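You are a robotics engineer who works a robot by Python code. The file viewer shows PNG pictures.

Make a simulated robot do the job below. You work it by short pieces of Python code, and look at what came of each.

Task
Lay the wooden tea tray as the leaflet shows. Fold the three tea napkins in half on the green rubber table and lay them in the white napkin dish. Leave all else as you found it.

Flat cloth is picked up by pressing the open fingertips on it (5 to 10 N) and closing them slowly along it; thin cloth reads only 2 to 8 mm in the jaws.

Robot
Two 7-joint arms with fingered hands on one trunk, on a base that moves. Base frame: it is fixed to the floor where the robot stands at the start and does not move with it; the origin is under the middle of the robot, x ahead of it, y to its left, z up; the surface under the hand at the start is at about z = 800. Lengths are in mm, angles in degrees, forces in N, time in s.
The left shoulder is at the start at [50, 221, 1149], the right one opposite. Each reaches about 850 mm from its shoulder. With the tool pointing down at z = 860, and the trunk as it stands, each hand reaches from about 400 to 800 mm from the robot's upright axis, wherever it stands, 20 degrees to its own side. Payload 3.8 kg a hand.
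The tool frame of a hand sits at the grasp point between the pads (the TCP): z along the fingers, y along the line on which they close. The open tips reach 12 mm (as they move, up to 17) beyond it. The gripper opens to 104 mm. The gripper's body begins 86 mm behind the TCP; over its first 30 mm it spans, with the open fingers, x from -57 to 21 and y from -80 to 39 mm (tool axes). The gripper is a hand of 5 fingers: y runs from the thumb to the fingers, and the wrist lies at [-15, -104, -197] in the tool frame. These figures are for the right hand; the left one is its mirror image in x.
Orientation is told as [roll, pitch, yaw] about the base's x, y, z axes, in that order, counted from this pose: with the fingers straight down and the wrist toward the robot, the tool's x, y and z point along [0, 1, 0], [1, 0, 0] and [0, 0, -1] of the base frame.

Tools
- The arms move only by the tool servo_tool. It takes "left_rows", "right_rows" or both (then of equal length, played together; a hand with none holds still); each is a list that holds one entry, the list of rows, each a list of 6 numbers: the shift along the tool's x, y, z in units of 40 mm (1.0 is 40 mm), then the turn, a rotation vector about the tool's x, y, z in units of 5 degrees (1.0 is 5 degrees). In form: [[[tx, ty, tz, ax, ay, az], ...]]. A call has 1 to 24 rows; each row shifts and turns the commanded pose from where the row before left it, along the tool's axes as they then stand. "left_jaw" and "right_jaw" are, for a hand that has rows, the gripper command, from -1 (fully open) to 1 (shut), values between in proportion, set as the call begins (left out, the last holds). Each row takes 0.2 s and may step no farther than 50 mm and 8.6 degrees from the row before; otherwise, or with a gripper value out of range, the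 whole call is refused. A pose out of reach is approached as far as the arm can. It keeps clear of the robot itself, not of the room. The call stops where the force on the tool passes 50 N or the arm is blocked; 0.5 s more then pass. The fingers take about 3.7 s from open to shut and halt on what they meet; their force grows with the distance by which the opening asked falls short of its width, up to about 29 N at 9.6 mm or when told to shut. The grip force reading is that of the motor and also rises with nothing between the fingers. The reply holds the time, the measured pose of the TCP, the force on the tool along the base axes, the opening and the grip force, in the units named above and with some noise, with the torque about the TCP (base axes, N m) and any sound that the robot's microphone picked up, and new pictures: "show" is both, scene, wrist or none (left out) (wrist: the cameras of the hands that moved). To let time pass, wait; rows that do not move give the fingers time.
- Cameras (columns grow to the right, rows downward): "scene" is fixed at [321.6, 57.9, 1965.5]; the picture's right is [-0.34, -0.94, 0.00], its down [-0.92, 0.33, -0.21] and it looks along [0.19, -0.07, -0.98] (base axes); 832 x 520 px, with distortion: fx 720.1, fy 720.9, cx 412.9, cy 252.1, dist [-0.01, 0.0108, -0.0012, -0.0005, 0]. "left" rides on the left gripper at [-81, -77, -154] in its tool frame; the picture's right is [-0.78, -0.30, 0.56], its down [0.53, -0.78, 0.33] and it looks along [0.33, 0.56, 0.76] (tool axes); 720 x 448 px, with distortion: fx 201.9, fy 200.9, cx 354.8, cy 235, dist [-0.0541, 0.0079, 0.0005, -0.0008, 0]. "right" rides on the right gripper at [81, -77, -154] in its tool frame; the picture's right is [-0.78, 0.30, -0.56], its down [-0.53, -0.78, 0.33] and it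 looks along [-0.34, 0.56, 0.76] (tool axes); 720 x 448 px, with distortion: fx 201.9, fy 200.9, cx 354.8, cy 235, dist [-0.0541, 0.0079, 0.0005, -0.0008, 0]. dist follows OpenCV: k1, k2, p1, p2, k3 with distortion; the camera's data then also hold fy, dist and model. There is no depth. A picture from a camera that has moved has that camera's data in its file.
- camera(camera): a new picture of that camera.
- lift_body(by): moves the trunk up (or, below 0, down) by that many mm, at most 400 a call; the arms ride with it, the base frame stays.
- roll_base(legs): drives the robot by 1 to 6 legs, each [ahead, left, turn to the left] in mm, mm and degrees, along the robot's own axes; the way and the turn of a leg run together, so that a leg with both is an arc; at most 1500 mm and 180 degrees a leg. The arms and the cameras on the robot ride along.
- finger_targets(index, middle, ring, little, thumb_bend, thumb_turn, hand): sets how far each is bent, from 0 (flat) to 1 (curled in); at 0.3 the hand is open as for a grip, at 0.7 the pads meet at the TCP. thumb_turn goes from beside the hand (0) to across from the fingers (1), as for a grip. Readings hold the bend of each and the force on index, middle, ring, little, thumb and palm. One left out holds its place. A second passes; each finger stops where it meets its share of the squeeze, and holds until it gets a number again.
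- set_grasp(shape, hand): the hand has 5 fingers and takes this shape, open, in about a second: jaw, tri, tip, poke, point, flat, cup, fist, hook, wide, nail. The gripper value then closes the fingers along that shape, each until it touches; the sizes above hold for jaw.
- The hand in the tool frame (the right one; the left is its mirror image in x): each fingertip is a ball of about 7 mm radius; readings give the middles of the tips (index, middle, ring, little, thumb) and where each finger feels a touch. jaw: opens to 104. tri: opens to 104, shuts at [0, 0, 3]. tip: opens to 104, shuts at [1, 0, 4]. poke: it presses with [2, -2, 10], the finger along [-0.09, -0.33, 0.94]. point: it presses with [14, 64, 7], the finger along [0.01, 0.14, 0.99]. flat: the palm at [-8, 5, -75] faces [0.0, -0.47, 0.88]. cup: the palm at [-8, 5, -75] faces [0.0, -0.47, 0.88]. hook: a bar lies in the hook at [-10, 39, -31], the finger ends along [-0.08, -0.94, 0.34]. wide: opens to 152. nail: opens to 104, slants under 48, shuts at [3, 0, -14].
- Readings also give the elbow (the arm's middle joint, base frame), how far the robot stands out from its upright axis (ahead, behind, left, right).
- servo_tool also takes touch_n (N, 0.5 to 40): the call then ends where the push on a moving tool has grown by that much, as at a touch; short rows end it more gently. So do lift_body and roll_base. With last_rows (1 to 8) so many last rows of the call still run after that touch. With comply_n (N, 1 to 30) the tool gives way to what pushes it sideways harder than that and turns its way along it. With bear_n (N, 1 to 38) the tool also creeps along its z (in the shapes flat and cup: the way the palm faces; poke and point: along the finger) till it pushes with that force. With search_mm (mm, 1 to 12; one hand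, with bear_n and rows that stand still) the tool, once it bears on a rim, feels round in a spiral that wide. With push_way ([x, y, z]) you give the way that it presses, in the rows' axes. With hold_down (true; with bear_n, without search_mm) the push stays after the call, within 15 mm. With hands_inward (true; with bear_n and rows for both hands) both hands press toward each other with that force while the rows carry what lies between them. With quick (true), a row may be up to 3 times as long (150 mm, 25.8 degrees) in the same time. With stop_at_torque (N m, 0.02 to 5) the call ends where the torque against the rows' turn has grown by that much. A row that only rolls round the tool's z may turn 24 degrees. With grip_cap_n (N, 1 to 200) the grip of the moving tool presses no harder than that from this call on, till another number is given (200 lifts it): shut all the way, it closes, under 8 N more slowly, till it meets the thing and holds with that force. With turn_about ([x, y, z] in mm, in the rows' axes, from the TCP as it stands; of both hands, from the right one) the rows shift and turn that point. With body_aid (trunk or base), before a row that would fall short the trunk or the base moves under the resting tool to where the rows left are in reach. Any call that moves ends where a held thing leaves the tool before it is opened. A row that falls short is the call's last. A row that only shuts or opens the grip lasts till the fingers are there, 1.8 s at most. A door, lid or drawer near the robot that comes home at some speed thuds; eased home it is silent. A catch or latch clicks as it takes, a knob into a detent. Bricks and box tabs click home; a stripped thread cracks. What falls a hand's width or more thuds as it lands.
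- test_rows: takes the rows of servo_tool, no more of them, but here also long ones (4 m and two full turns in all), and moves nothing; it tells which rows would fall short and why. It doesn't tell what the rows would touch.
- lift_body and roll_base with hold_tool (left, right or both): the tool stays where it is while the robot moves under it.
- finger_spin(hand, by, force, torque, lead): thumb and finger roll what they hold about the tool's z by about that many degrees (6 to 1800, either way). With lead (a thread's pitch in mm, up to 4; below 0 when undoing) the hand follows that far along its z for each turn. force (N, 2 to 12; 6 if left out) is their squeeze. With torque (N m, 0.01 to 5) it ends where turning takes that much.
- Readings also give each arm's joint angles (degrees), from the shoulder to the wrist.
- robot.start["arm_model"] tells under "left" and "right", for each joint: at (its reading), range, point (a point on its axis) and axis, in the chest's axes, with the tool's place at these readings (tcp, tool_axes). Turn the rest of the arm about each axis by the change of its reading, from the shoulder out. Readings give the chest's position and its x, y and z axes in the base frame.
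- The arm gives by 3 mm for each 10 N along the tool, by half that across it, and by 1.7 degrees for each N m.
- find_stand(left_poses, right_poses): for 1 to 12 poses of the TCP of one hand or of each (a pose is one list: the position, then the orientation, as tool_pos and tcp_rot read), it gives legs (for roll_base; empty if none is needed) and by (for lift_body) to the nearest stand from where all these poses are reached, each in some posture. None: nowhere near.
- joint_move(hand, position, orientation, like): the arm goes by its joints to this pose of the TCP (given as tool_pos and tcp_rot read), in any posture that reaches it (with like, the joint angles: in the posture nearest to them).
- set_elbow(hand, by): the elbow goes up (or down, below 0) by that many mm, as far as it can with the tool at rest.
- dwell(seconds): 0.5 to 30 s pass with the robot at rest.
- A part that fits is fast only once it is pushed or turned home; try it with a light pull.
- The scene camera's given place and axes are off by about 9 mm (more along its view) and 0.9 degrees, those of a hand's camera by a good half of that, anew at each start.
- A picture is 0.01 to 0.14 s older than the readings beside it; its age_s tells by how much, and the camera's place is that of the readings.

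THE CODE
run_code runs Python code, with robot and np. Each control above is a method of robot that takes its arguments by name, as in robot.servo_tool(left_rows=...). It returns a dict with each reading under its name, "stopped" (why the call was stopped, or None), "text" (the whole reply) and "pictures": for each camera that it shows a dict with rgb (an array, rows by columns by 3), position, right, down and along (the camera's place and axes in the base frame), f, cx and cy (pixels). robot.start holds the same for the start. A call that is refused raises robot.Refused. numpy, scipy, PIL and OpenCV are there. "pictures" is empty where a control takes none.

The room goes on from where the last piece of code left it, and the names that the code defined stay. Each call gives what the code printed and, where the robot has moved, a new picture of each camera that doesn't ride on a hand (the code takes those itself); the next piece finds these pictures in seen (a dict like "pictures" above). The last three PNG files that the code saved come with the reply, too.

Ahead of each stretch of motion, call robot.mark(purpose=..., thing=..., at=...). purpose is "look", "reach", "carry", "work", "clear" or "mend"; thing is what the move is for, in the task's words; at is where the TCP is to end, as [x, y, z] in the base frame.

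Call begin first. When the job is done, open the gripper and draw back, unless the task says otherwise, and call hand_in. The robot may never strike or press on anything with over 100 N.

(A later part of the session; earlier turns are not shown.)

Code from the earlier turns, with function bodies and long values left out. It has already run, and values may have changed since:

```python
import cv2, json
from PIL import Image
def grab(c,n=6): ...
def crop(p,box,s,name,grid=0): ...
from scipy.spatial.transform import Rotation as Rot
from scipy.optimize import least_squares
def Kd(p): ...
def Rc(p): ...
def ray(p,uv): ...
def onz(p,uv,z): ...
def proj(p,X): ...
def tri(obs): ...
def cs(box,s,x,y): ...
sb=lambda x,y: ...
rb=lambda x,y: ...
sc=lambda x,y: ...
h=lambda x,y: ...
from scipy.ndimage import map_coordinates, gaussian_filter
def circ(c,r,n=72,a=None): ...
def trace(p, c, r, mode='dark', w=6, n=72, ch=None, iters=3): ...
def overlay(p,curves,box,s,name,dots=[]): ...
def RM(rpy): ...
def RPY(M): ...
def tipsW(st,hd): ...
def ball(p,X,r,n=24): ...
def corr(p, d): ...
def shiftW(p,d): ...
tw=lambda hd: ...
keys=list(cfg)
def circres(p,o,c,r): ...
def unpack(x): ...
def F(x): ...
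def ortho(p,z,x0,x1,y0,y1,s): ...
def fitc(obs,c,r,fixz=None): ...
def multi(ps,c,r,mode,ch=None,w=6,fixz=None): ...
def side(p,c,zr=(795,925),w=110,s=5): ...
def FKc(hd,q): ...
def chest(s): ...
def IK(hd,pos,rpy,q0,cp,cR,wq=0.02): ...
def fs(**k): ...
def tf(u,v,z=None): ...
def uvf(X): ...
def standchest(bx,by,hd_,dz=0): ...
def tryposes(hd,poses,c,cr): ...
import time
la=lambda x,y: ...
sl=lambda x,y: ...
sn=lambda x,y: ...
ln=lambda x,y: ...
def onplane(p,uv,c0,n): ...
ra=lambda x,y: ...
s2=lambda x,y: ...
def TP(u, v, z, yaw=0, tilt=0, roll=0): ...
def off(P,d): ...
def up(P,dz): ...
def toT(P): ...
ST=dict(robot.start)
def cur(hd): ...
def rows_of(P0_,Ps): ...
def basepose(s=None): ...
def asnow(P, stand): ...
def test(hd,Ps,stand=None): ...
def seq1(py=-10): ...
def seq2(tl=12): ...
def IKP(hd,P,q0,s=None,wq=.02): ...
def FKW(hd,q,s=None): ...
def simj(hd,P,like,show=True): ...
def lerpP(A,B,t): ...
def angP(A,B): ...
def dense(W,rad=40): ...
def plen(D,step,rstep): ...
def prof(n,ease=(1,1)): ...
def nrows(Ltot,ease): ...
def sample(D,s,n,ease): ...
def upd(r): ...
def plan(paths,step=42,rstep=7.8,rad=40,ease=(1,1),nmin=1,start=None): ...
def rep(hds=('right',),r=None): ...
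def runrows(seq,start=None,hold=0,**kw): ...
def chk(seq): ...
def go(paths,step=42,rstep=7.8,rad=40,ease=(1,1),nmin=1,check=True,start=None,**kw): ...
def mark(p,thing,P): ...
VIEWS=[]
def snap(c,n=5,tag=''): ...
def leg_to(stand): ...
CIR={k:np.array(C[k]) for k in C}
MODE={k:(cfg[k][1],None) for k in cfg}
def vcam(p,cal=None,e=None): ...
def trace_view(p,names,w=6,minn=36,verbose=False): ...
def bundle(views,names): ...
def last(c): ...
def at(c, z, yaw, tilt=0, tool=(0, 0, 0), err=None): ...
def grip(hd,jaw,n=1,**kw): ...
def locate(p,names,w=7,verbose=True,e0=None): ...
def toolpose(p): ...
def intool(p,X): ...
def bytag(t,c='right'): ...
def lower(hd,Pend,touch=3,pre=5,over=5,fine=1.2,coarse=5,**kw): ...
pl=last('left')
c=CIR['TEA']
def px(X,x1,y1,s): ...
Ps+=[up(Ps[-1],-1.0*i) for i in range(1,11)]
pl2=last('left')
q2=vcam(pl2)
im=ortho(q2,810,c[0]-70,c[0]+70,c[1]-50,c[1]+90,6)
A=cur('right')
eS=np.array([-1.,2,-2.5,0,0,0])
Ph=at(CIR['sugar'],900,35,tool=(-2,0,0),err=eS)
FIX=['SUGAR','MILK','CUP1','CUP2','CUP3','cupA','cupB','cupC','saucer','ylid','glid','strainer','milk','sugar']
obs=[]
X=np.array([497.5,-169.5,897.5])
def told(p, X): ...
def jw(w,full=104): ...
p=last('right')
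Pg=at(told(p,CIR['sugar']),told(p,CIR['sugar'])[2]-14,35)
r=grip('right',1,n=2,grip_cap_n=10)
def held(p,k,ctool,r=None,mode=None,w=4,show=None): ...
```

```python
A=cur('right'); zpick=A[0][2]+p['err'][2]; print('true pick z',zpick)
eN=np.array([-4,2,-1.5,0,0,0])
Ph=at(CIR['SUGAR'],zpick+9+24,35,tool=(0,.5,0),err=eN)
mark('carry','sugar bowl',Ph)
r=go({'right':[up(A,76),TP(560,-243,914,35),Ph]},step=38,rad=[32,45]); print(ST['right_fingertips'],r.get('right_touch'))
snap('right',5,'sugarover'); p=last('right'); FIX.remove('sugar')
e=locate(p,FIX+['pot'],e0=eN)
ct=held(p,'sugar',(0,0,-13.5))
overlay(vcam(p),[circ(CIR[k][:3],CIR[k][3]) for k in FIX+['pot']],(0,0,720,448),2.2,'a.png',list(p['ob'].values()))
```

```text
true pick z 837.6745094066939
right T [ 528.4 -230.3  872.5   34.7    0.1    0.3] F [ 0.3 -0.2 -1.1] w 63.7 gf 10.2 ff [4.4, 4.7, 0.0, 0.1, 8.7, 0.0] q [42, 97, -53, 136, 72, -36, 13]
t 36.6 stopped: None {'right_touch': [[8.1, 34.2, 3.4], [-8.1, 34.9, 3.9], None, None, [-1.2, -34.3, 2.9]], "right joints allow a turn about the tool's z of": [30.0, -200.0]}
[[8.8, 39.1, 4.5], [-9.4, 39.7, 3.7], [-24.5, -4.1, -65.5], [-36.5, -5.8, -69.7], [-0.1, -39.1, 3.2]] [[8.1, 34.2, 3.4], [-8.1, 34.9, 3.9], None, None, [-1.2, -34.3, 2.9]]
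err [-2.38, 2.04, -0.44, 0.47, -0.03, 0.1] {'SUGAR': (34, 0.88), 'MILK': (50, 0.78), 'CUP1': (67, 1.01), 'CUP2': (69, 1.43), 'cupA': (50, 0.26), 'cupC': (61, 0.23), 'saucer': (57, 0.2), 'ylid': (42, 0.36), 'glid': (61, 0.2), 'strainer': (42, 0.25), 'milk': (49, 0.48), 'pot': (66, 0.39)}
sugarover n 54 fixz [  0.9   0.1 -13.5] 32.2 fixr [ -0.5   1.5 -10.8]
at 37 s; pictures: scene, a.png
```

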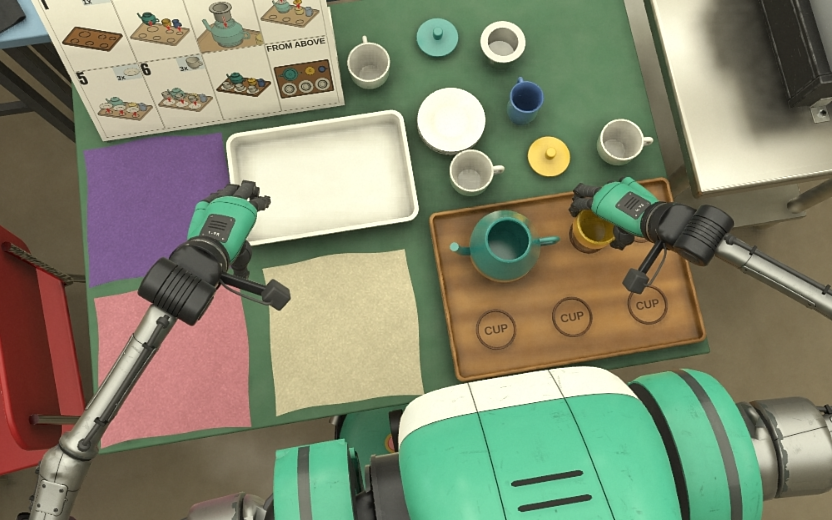

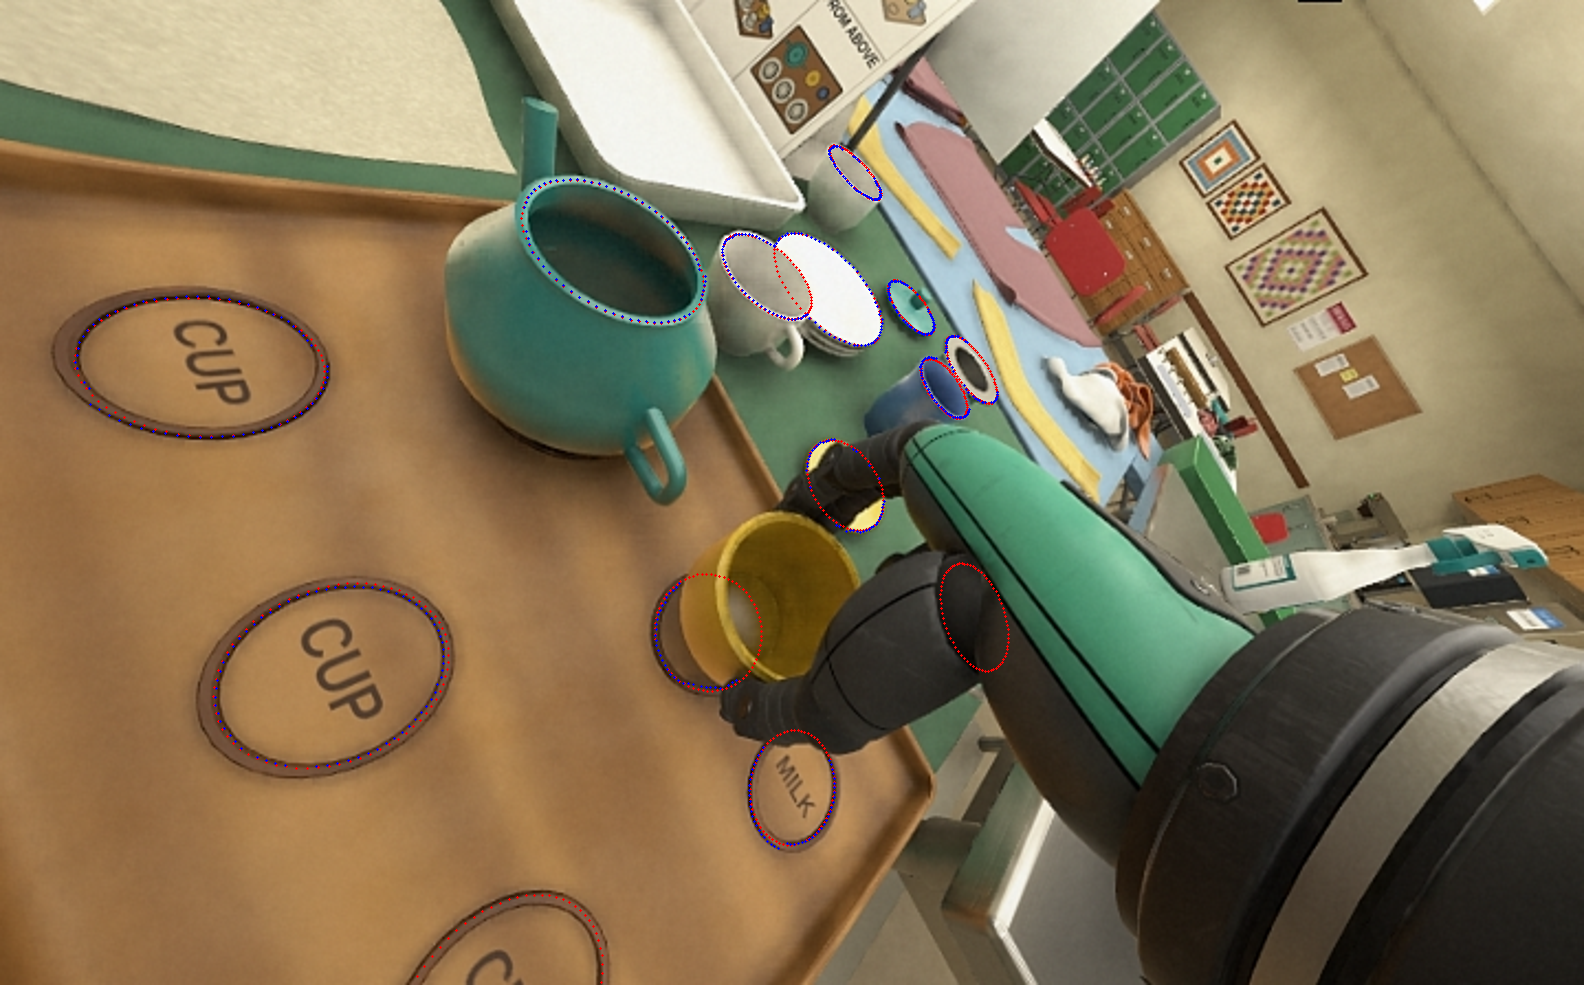

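```python
_trace=trace
def trace(p,c,r,mode='dark',w=6,n=72,ch=None,iters=3):
    if mode!='band': return _trace(p,c,r,mode,w,n,ch,iters)
    g=p['rgb'][...,0].astype(float); c=np.array(c,float); w=max(w,5)+3
    for it in range(iters):
        a=np.linspace(0,2*np.pi,n,endpoint=False); rs=np.arange(-w,w+.01,.1); out=[]
        for t in a:
            X=np.c_[c[0]+(r+rs)*np.cos(t),c[1]+(r+rs)*np.sin(t),np.full(len(rs),c[2])]; uv=proj(p,X)
            if uv[:,0].min()<1 or uv[:,1].min()<1 or uv[:,0].max()>g.shape[1]-2 or uv[:,1].max()>g.shape[0]-2: continue
            v=map_coordinates(g,[uv[:,1],uv[:,0]],order=1); a0=np.median(v[:15]); a1=np.median(v[-15:])
            if min(a0,a1)<50 or max(a0,a1)>1.3*min(a0,a1): continue
            e0=p['rgb'][int(round(uv[3,1])),int(round(uv[3,0]))].astype(float); e1=p['rgb'][int(round(uv[-4,1])),int(round(uv[-4,0]))].astype(float)
            if not all(1.15<E[0]/max(E[1],1)<1.8 and 1.25<E[1]/max(E[2],1)<2.6 for E in(e0,e1)): continue
            vn=v/np.linspace(a0,a1,len(v)); k=np.nonzero(vn<.83)[0]
            if len(k)<10 or k[0]<8 or k[-1]>len(v)-8 or len(k)<.85*(k[-1]-k[0]): continue
            out.append(proj(p,(X[k[0]]+X[k[-1]])/2))
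        out=np.array(out); W=onz(p,out,c[2]); f=lambda q:np.hypot(W[:,0]-q[0],W[:,1]-q[1])-q[2]
        s=least_squares(f,[c[0],c[1],r],loss='cauchy',f_scale=.5); c[:2]=s.x[:2]; r=s.x[2]; w=8
    return out[abs(f(s.x))<1.],c,r
for k in keys[:6]: MODE[k]=('band',None)
CIR['pot0']=np.array([830.5,-447.5,889.8,34.5]); MODE['pot0']=MODE['pot']
early=['start','lift','pre','abovepot','stand1']
ALL=[k for k in CIR if k not in('pot','pot0')]
BV=[]
for p in VIEWS:
    if p['tag'] in early and (p['cam']!='scene' or p['tag']=='lift'): trace_view(p,ALL+['pot0'],w=3.5,minn=30); BV.append(p)
    elif p['tag']=='potover' and p['cam']=='right': trace_view(p,['CUP1','CUP2','CUP3','cupA','cupC','saucer','glid','strainer','milk'],w=3.5,minn=30); BV.append(p)
    elif p['tag']=='oversugar': trace_view(p,[k for k in ALL if k!='TEA']+['pot'],w=3.5,minn=30); BV.append(p)
    elif p['tag']=='sugarover': trace_view(p,[k for k in ALL if k not in('TEA','sugar','cupB','ylid')]+['pot'],w=3.5,minn=22); BV.append(p)
for p in BV: print(p['cam'],p['tag'],{k:len(o) for k,o in p['ob'].items()})
t0=time.time(); bundle(BV,list(CIR)); print(time.time()-t0)
p=bytag('sugarover'); overlay(vcam(p),[circ(CIR[k][:3],CIR[k][3]) for k in FIX+['pot']],(0,60,450,448),3,'a.png',list(p['ob'].values()))
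```

```text
left start {'TEA': 68, 'SUGAR': 72, 'MILK': 42, 'CUP1': 72, 'CUP2': 72, 'cupA': 57, 'cupB': 72, 'cupC': 56, 'sugar': 72, 'milk': 72, 'strainer': 71, 'saucer': 64, 'ylid': 72, 'glid': 66}
right start {'TEA': 72, 'SUGAR': 72, 'MILK': 72, 'CUP1': 72, 'CUP2': 72, 'CUP3': 72, 'cupA': 49, 'cupB': 72, 'sugar': 72, 'milk': 45, 'strainer': 33, 'saucer': 54, 'ylid': 66, 'glid': 57}
scene lift {'TEA': 71, 'SUGAR': 72, 'MILK': 59, 'CUP1': 72, 'CUP2': 72, 'CUP3': 58, 'cupA': 70, 'cupB': 71, 'cupC': 71, 'sugar': 72, 'milk': 70, 'strainer': 72, 'saucer': 72, 'ylid': 72, 'glid': 72, 'pot0': 39}
right lift {'TEA': 72, 'SUGAR': 72, 'MILK': 72, 'CUP1': 72, 'CUP2': 72, 'CUP3': 72, 'cupA': 55, 'cupB': 50, 'cupC': 55, 'sugar': 67, 'milk': 65, 'strainer': 70, 'saucer': 64, 'ylid': 72, 'glid': 64}
left lift {'TEA': 72, 'SUGAR': 57, 'CUP1': 72, 'CUP2': 40, 'cupA': 53, 'cupC': 65, 'milk': 55, 'strainer': 46, 'saucer': 64, 'ylid': 65, 'glid': 57}
right pre {'TEA': 35, 'SUGAR': 34, 'cupA': 72, 'cupB': 45, 'cupC': 68, 'milk': 70, 'strainer': 72, 'saucer': 72, 'ylid': 72, 'glid': 72}
right abovepot {'cupB': 41, 'sugar': 61, 'milk': 70, 'strainer': 72, 'saucer': 47, 'ylid': 72, 'glid': 72, 'pot0': 63}
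left stand1 {'TEA': 72, 'SUGAR': 52, 'cupA': 64, 'cupC': 71, 'milk': 62, 'strainer': 64, 'saucer': 70, 'ylid': 66, 'glid': 65}
right potover {'CUP1': 48, 'CUP2': 55, 'CUP3': 69, 'cupA': 54, 'cupC': 67, 'saucer': 64, 'glid': 64, 'strainer': 47, 'milk': 65}
right oversugar {'cupA': 72, 'cupB': 72, 'cupC': 70, 'sugar': 72, 'milk': 71, 'strainer': 72, 'saucer': 72, 'ylid': 72, 'glid': 57}
scene oversugar {'SUGAR': 72, 'MILK': 72, 'CUP1': 71, 'CUP2': 72, 'CUP3': 72, 'cupA': 71, 'cupB': 72, 'cupC': 71, 'sugar': 72, 'milk': 70, 'strainer': 72, 'saucer': 72, 'ylid': 72, 'glid': 72, 'pot': 66}
left oversugar {'cupA': 65, 'cupC': 71, 'milk': 58, 'strainer': 63, 'saucer': 70, 'ylid': 68, 'glid': 65, 'pot': 72}
right sugarover {'MILK': 45, 'CUP1': 72, 'CUP2': 70, 'cupA': 50, 'cupC': 68, 'milk': 49, 'strainer': 45, 'saucer': 57, 'glid': 62, 'pot': 66}
left start [0.77, -1.63, 2.02, -0.32, 0.1, -0.01]
right start [-2.05, -1.49, -0.73, 0.11, -0.06, -0.35]
right lift [-1.6, -0.68, -0.46, 0.01, 0.09, -0.16]
left lift [1.81, -0.72, 1.23, -0.02, -0.15, -0.01]
right pre [-0.37, 2.11, -1.24, -0.1, 0.11, 0.16]
right abovepot [0.59, 1.92, -1.46, -0.04, 0.02, 0.18]
left stand1 [2.23, -1.09, 1.83, -0.01, -0.15, 0.03]
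right potover [-2.73, 0.34, -0.34, -0.1, 0.05, 0.11]
right oversugar [0.83, 3.02, -1.44, 0.14, -0.09, 0.22]
left oversugar [2.84, -1.36, 1.6, -0.02, -0.08, 0.0]
right sugarover [-1.64, 1.21, -0.8, 0.25, 0.0, -0.04]
TEA [ 498.2 -170.9  808.7   44. ] [520.5 -80.9]
SUGAR [ 476.8 -319.8  808.8   30. ] [ 525.5 -231.3]
MILK [ 460.9 -408.8  808.8   26.1] [ 525.4 -321.6]
CUP1 [ 379.4 -117.1  808.8   31. ] [394.1 -48.8]
CUP2 [ 357.  -242.5  808.7   31.1] [ 394.  -176.2]
CUP3 [ 334.6 -368.1  808.7   31. ] [ 393.9 -303.8]
cupA [ 634.3 -164.5  856.6   34.1] [653.3 -50.7]
cupB [ 602.1 -419.6  856.7   34.2] [ 666.4 -307.5]
cupC [872.2 -66.5 856.6  34. ] [870.4  87.5]
sugar [ 696.1 -448.   852.    32.9] [ 763.9 -319. ]
milk [ 720.4 -293.   869.5   26.7] [ 760.6 -162.1]
strainer [ 835.  -296.9  851.4   38.7] [ 874.2 -145.9]
saucer [ 738.3 -168.6  831.7   57.9] [756.4 -36.5]
pot [ 499.1 -171.1  898.1   34.3] [521.4 -81. ]
ylid [ 626.7 -307.5  812.5   36. ] [ 670.9 -192.8]
glid [ 899.5 -202.1  812.2   36.8] [921.  -41.2]
pot0 [ 832.2 -449.2  890.3   34.7] [ 898.1 -296.3]
64.72948391682652 {'scene': [1.82, 2.32, -21.38, -0.05, 0.31, -0.59], 'left': [2.18, -3.27, 3.24, 0.84, 0.14, -0.29], 'right': [1.8, 2.79, 6.62, 0.72, 0.01, 0.02]}
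34.25454235076904
at 37 s; pictures: a.png
```

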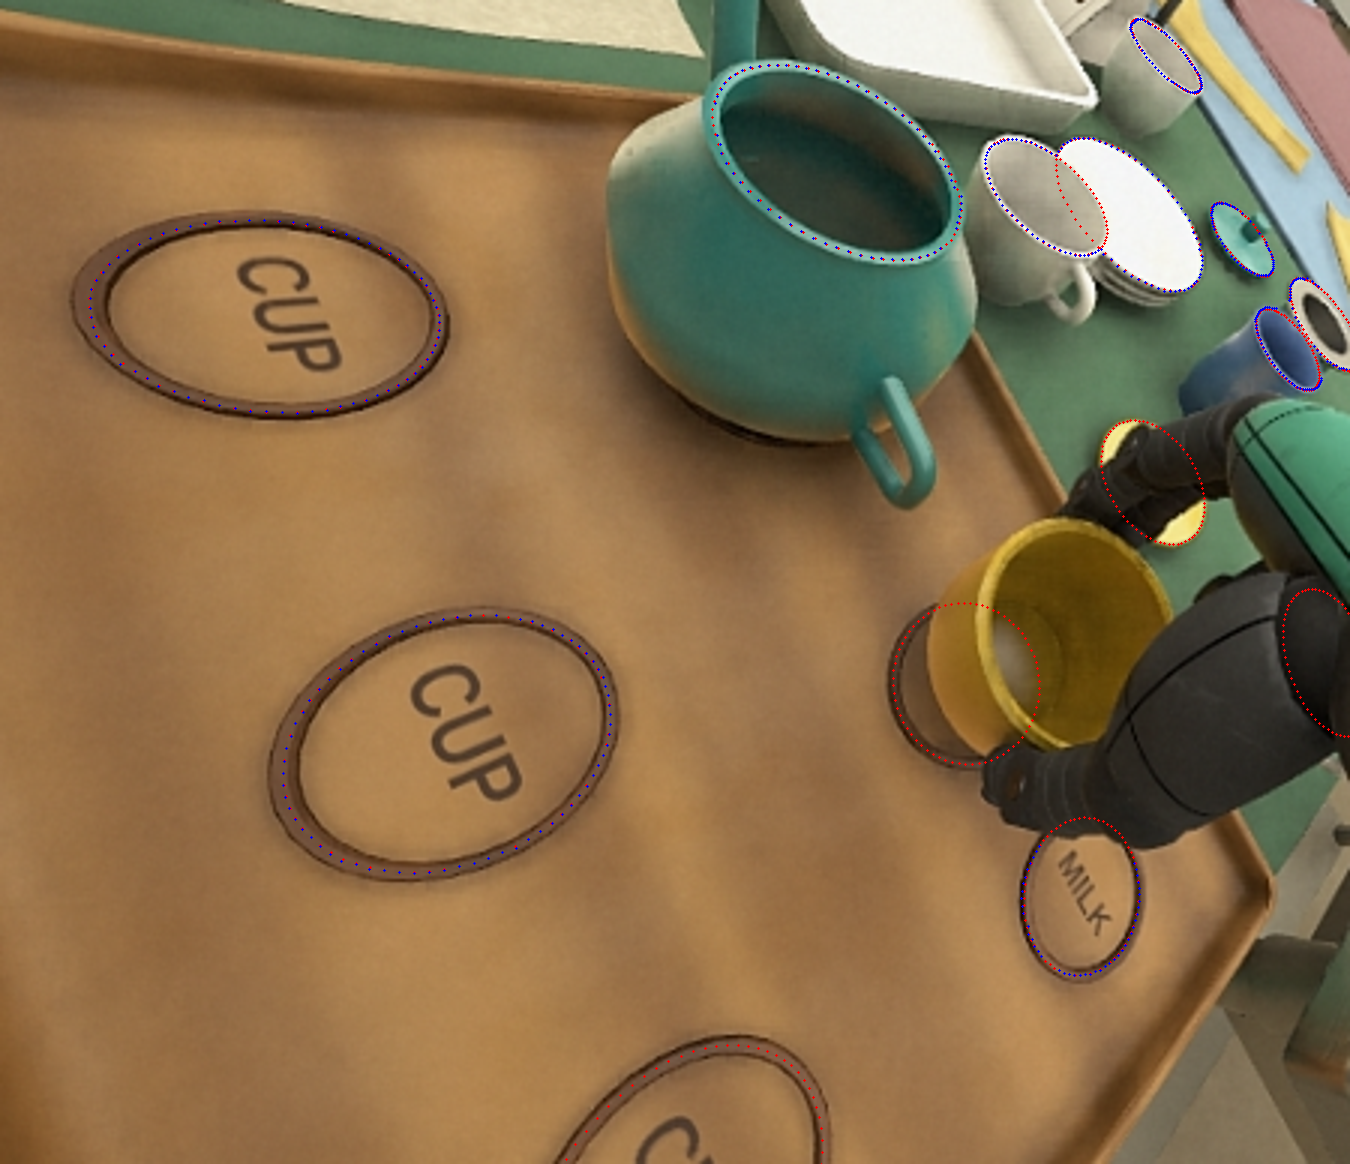

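```python
p=bytag('sugarover'); ct=held(p,'sugar',(0,0,-12.7))
tg=told(p,np.r_[CIR['SUGAR'][:2],847.3]); Pp=at(tg,tg[2],35,tool=(0,0.5,0)); print(toT(Pp))
mark('carry','sugar bowl',Pp)
r=lower('right',Pp,touch=2.5,pre=6,over=4); print(ST['right_torque'])
snap('right',3,'sugardown'); q=last('right'); q['err']=p['err'].copy(); ct=held(q,'sugar',(0,0,-12.7))
overlay(vcam(q),[circ(CIR[k][:3],CIR[k][3]) for k in FIX+['pot']],(230,180,450,400),5,'a.png')
```

```text
sugarover n 54 fixz [  0.6   0.3 -12.7] 32.2 fixr [-1.1  2.1 -9.4]
[ 527.  -232.6  848.1   35.    -0.     0. ]
right T [ 527.1 -232.3  848.    35.2   -0.3   -0.1] F [0.4 0.2 0. ] w 63.7 gf 9.7 ff [4.4, 5.3, 0.1, 0.0, 9.4, 0.1] q [40, 95, -55, 134, 68, -35, 14]
t 39.7 stopped: stopped in row 12 (right hand): the force on the tool changed by as much as was asked; the commanded pose now lies on the row's line, as far along as the tool got {'right_touch': [[8.7, 33.8, 3.9], [-7.9, 34.9, 3.8], None, None, [-1.3, -34.2, 3.3]], "right joints allow a turn about the tool's z of": [140.0, -200.0], 'stopped in row 12 (right hand)': "the force on the tool changed by as much as was asked; the commanded pose now lies on the row's line, as far along as the tool got"}
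[-0.04, 0.02, 0.02]
sugardown n 54 fixz [  1.5  -0.1 -12.7] 31.9 fixr [-0.9  2.2 -8.4]
at 40 s; pictures: scene, a.png
```

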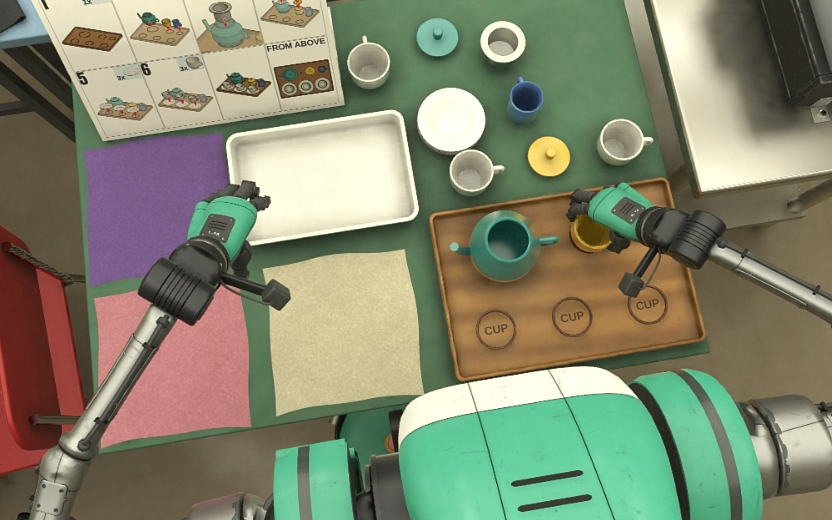

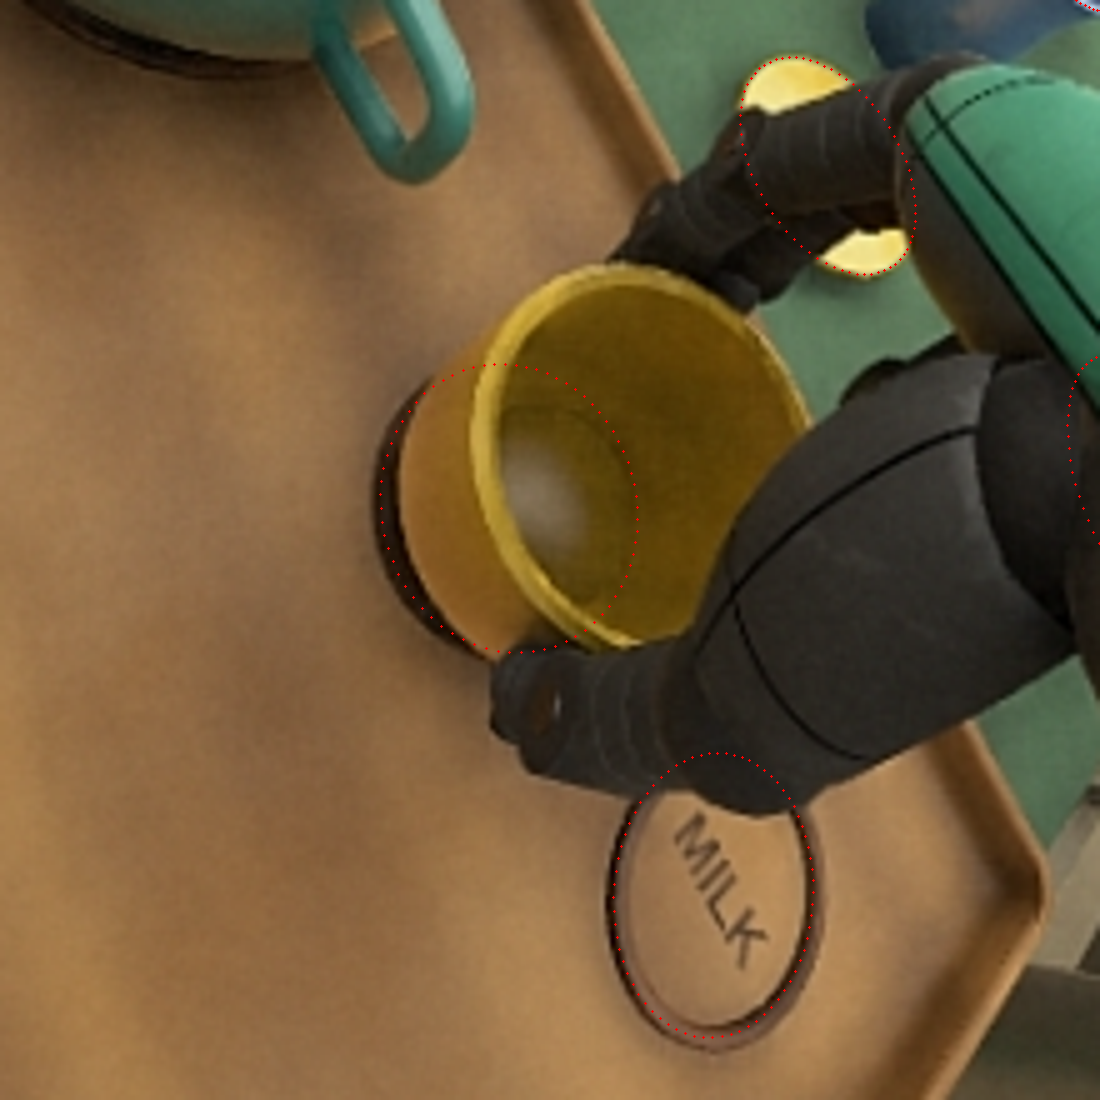

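```python
def hang(c,X): d=uvf(X)-uvf(np.array(c[:3])); return round(float(np.degrees(np.arctan2(d[1],d[0]))),1),round(float(np.linalg.norm(d)),1)
pa=vcam(bytag('abovepot')); ps=vcam(bytag('lift','scene')); po=vcam(bytag('oversugar'))
print('milk',hang(CIR['milk'],onz(pa,cs((100,130),4,484,562),850)),hang(CIR['milk'],onz(ps,sb(855,352),850)))
print('cupA',hang(CIR['cupA'],onz(ps,sb(775,760),845)),'cupB',hang(CIR['cupB'],onz(ps,sb(1447,632),845)),'cupC',hang(CIR['cupC'],onz(ps,sb(155,168),845)))
print('cupA',hang(CIR['cupA'],onz(vcam(bytag('pre')),h(466,613),845)),'cupB',hang(CIR['cupB'],onz(po,cs((0,0),2.2,555,865),845)))
A=cur('right')
eM=np.array([0,3,-1.5,0,0,0])
Ph=at(CIR['milk'],905,100,err=eM)
W=[up(A,65),lerpP(up(A,75),up(Ph,18),.7),Ph]
print(test('right',W+[up(Ph,-50),up(Ph,10),TP(560,-300,925,10),TP(527,-322,885,0),TP(527,-322,860,0),TP(527,-322,920,0)]))
```

```text
milk (-0.8, 44.0) (-0.2, 43.2)
cupA (-91.8, 52.4) cupB (-96.0, 53.3) cupC (0.2, 52.7)
cupA (-90.3, 50.7) cupB (-96.2, 52.3)
every row is in reach
right fingertips at the last pose, as now bent (base frame): [[502.0, -408.0, 915.0], [499.0, -426.0, 915.0], [453.0, -434.0, 985.0], [449.0, -446.0, 989.0], [423.0, -404.0, 916.0]]
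at 40 s; pictures: scene
```

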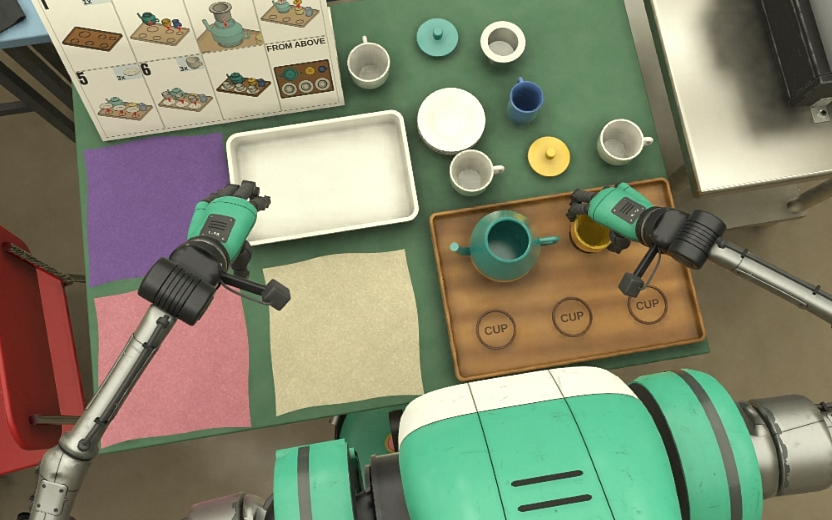

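```python
mark('clear','sugar bowl',up(A,60))
r=grip('right',jw(82))
Ph=at(CIR['milk'],900,88,err=eM)
mark('reach','milk jug',Ph)
r=go({'right':[up(A,60),lerpP(up(A,70),up(Ph,16),.75),Ph]},rad=28,right_jaw=jw(78))
snap('right',5,'overmilk'); p=last('right'); snap('scene',4,'overmilk'); snap('left',4,'overmilk'); last('left')['err']=bytag('oversugar','left')['err'].copy()
FIX=['MILK','CUP1','CUP2','CUP3','cupA','cupB','cupC','saucer','ylid','glid','strainer','milk','pot']
e=locate(p,FIX,e0=eM)
overlay(vcam(p),[circ(CIR[k][:3],CIR[k][3]) for k in FIX],(0,0,720,448),2.2,'a.png',list(p['ob'].values()))
def refit(k,X,views,w=4,r=None):
    obs=[]; r=r or CIR[k][3]
    for q in views:
        try: o,c1,r1=trace(vcam(q),X,r,MODE[k][0],w=w,n=90,ch=MODE[k][1])
        except Exception as e_: print('fail',q['cam']); continue
        print(' ',q['cam'],len(o),c1,round(r1,1))
        if len(o)>30: obs.append((vcam(q),o))
    q,e=fitc(obs,np.array(X,float),r); print(k,q,uvf(q[:3]),round(e,2)); return q
CIR['sugar0']=CIR['sugar'].copy()
CIR['sugar']=refit('sugar',np.r_[CIR['SUGAR'][:2],860],[last('scene'),last('left')]); print(CIR['SUGAR'])
```

```text
right T [ 527.1 -233.4  847.5   35.2   -0.3   -0.1] F [ 0.3 -0.1  0.2] w 82.8 gf 0.1 ff [0.0, 0.0, 0.0, 0.1, 0.0, 0.1] q [40, 95, -55, 134, 68, -34, 13]
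t 41.2 stopped: None {'left_mean force': [0.48, 0.04, 0.22], 'right_mean force': [0.39, 0.28, 0.26], "right joints allow a turn about the tool's z of": [140.0, -200.0]}
 tips [[9.0, 47.8, 4.3], [-9.3, 47.6, 3.8], [-25.5, -8.1, -58.2], [-35.7, -8.1, -62.8], [-0.6, -48.4, 2.8]]
right T [ 761.3 -165.4  902.    88.2   -0.    -0.4] F [ 0.3 -0.2  0.2] w 79.7 gf 0.0 ff [0.1, 0.1, 0.0, 0.0, 0.0, 0.0] q [76, 29, -52, 51, 93, -87, -73]
t 43.9 stopped: None {"right joints allow a turn about the tool's z of": [200.0, -20.0]}
err [-0.48, 4.2, -0.82, 0.27, -0.08, 0.28] {'cupA': (72, 0.23), 'cupB': (33, 0.19), 'cupC': (38, 0.2), 'saucer': (60, 0.25), 'ylid': (72, 0.17), 'strainer': (38, 0.56), 'milk': (70, 0.46), 'pot': (57, 0.63)}
  scene 90 [ 477.3 -319.9  860. ] 33.2
  left 29 [ 474.8 -318.9  860. ] 35.5
sugar [ 477.3 -319.9  860.    33.2] [ 526.  -231.2] 0.19
[ 476.8 -319.8  808.8   30. ]
at 44 s; pictures: scene, a.png
```

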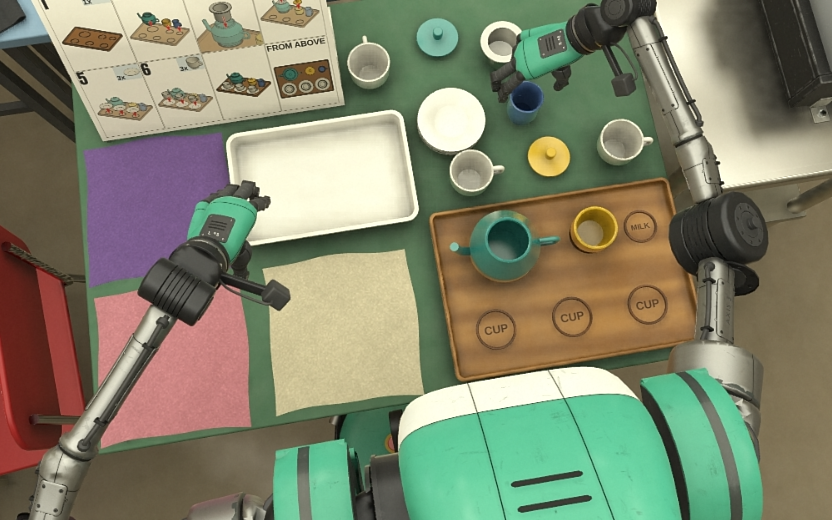

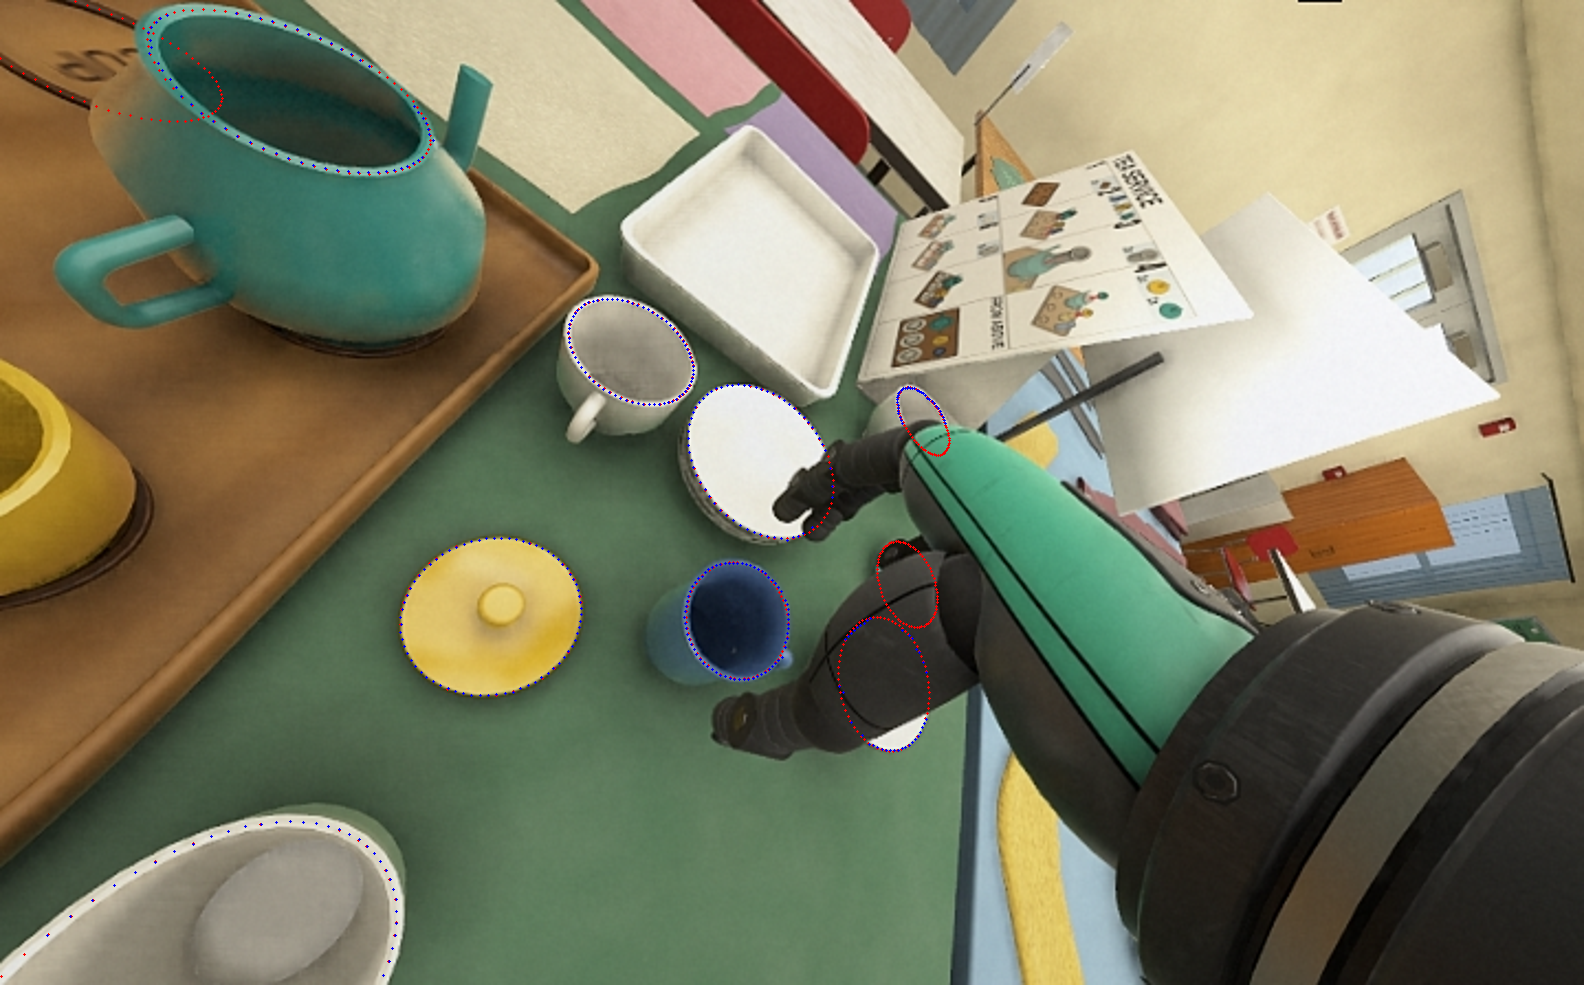

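```python
p=last('right'); t_=told(p,CIR['milk'])
Pg=at(t_,t_[2]-15,88); print(toT(Pg))
mark('reach','milk jug',Pg)
r=go({'right':[Pg]},step=22,right_jaw=jw(72))
r=grip('right',1,n=2,grip_cap_n=10); print(r.get('right_touch'))
snap('right',3,'milkheld'); last('right')['err']=p['err'].copy(); held(last('right'),'milk',(0,0,-15))
A=cur('right'); zpick=A[0][2]+p['err'][2]; print('true pick z',zpick)
assert ST['right_width']>40
eN=np.array([-2.5,1,-.7,0,0,0])
Ph=at(CIR['MILK'],zpick+8+24,-2,tool=(0,.5,0),err=eN)
mark('carry','milk jug',Ph)
r=go({'right':[up(A,80),TP(610,-255,936,25),TP(530,-320,930,-2),Ph]},step=36,rstep=7.5,rad=[35,50,30]); print(ST['right_fingertips'],r.get('right_touch'))
snap('right',5,'milkover'); p=last('right'); FIX=['MILK','CUP1','CUP2','CUP3','cupA','cupB','cupC','saucer','ylid','glid','strainer','sugar','pot']
e=locate(p,FIX,e0=eN,w=5)
ct=held(p,'milk',(0,0,-15))
overlay(vcam(p),[circ(CIR[k][:3],CIR[k][3]) for k in FIX+['pot']],(0,0,720,448),2.2,'a.png',list(p['ob'].values()))
```

```text
[ 761.8 -166.3  855.4   88.    -0.     0. ]
right T [ 761.7 -166.5  855.5   87.8   -0.1    0.1] F [ 0.4 -0.1  0. ] w 74.2 gf 0.0 ff [0.0, 0.0, 0.0, 0.0, 0.0, 0.0] q [73, 27, -52, 47, 92, -84, -77]
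t 45.4 stopped: None {"right joints allow a turn about the tool's z of": [200.0, -10.0]}
right T [ 761.8 -166.6  855.8   87.8   -0.1    0.1] F [ 0.5 -0.4  0.2] w 42.2 gf 10.3 ff [4.7, 4.6, 0.0, 0.1, 9.0, 0.0] q [73, 27, -52, 47, 92, -84, -77]
t 47.6 stopped: None {'left_mean force': [0.0, 0.28, 0.14], 'right_mean force': [0.36, -0.13, 0.11], 'right_touch': [[7.6, 22.2, 4.2], [-7.7, 23.3, 4.3], None, None, [-1.3, -24.4, 2.8]], "right joints allow a turn about the tool's z of": [200.0, -10.0]}
 tips [[9.0, 27.3, 4.2], [-9.3, 27.8, 4.2], [-24.6, -7.1, -61.3], [-37.0, -7.5, -66.4], [0.1, -30.9, 2.9]]
[[7.6, 22.2, 4.2], [-7.7, 23.3, 4.3], None, None, [-1.3, -24.4, 2.8]]
milkheld n 54 fixz [  1.6  -1.2 -15. ] 25.7 fixr [-1.3  1.6 -9.8]
true pick z 854.976397071304
right T [ 526.3 -320.6  887.6   -1.9   -0.1   -0.1] F [ 0.1 -0.1 -0.8] w 42.1 gf 10.4 ff [4.6, 4.7, 0.0, 0.0, 8.9, 0.0] q [46, 109, -58, 140, 52, -41, 59]
t 51.6 stopped: None {'right_touch': [[7.2, 21.9, 4.0], [-7.0, 22.7, 3.4], None, None, [-1.5, -24.7, 3.3]], "right joints allow a turn about the tool's z of": [120.0, -20.0]}
[[9.0, 27.3, 4.2], [-9.3, 27.8, 4.2], [-24.9, -5.9, -65.4], [-37.7, -5.9, -70.1], [0.1, -30.9, 2.9]] [[7.2, 21.9, 4.0], [-7.0, 22.7, 3.4], None, None, [-1.5, -24.7, 3.3]]
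err [-1.27, 0.42, -1.24, 0.08, -0.02, -0.09] {'CUP2': (41, 0.6), 'CUP3': (48, 0.28), 'cupA': (54, 0.27), 'cupB': (72, 0.25), 'saucer': (44, 0.26), 'ylid': (72, 0.16), 'glid': (61, 0.16), 'strainer': (58, 0.31), 'sugar': (72, 0.66)}
milkover n 56 fixz [  1.4  -1.5 -15. ] 25.6 fixr [-2.   1.9 -8.7]
at 52 s; pictures: scene, a.png
```

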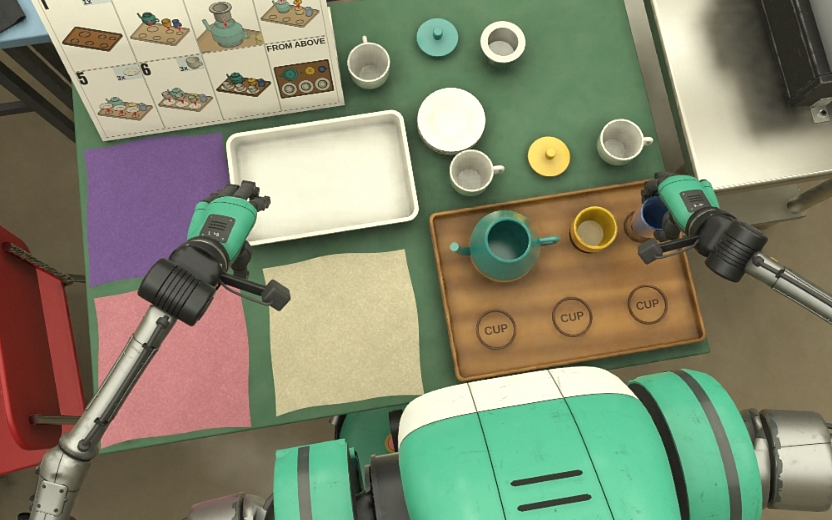

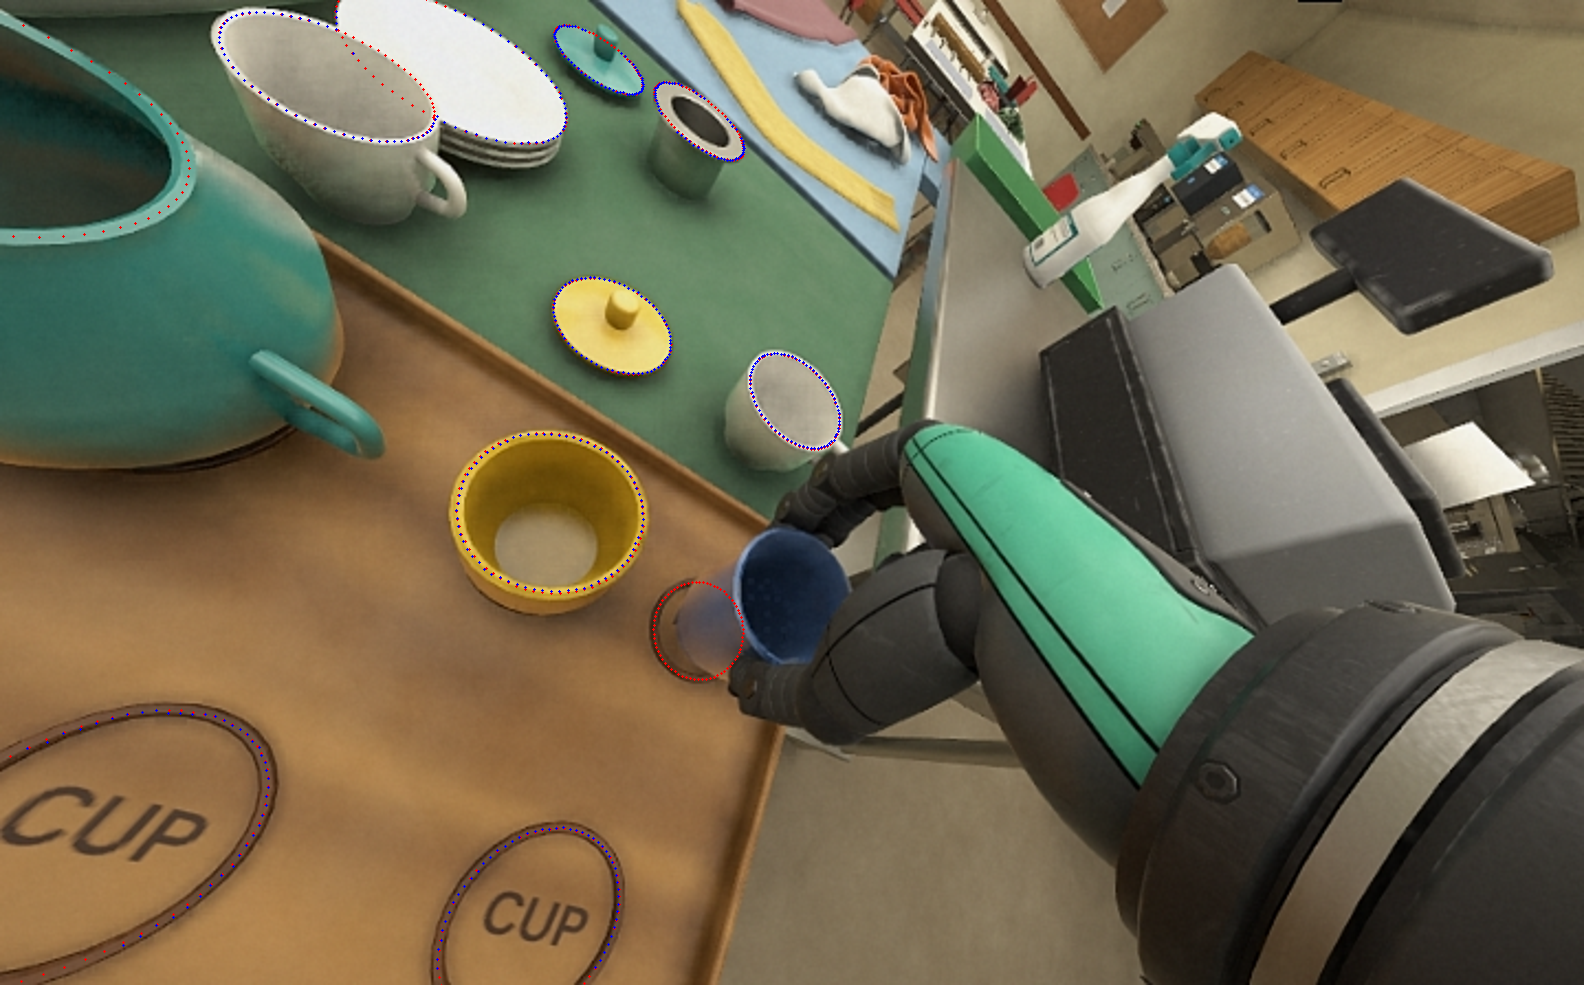

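```python
def tipcentre(hd,idx=(0,1,4)):
    t=np.array(ST[hd+'_fingertips'])[list(idx)]; s=least_squares(lambda q:np.hypot(t[:,0]-q[0],t[:,1]-q[1])-q[2],[0,0,30]); return s.x
p=last('right'); tc=tipcentre('right'); print(tc)
tg=told(p,np.r_[CIR['MILK'][:2],zpick+8]); Pp=at(tg,tg[2],-2,tool=(0,-0.8,0)); print(toT(Pp))
mark('carry','milk jug',Pp)
r=lower('right',Pp,touch=2.5,pre=6,over=4); print(ST['right_torque'])
snap('right',3,'milkdown'); q=last('right'); q['err']=p['err'].copy(); ct=held(q,'milk',(0,0,-15))
overlay(vcam(q),[circ(CIR[k][:3],CIR[k][3],24) for k in FIX+['pot']],(230,180,450,400),5,'a.png')
```

```text
[-0.9 -1.  30. ]
[ 527.5 -321.9  864.2   -2.    -0.     0. ]
right T [ 528.4 -322.7  862.9   -2.2   -0.1    0.2] F [ 0.2  0.  -0.4] w 42.1 gf 9.8 ff [4.5, 4.7, 0.1, 0.0, 8.9, 0.0] q [44, 106, -61, 138, 46, -40, 62]
t 54.8 stopped: stopped in row 12 (right hand): the force on the tool changed by as much as was asked; the commanded pose now lies on the row's line, as far along as the tool got {'right_touch': [[6.8, 21.7, 4.0], [-7.0, 23.2, 4.2], None, None, [-0.4, -24.8, 2.7]], "right joints allow a turn about the tool's z of": [120.0, -20.0], 'stopped in row 12 (right hand)': "the force on the tool changed by as much as was asked; the commanded pose now lies on the row's line, as far along as the tool got"}
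[0.0, 0.04, 0.0]
milkdown n 56 fixz [  0.8  -1.4 -15. ] 25.9 fixr [-1.9  1.4 -9.8]
at 55 s; pictures: scene, a.png
```

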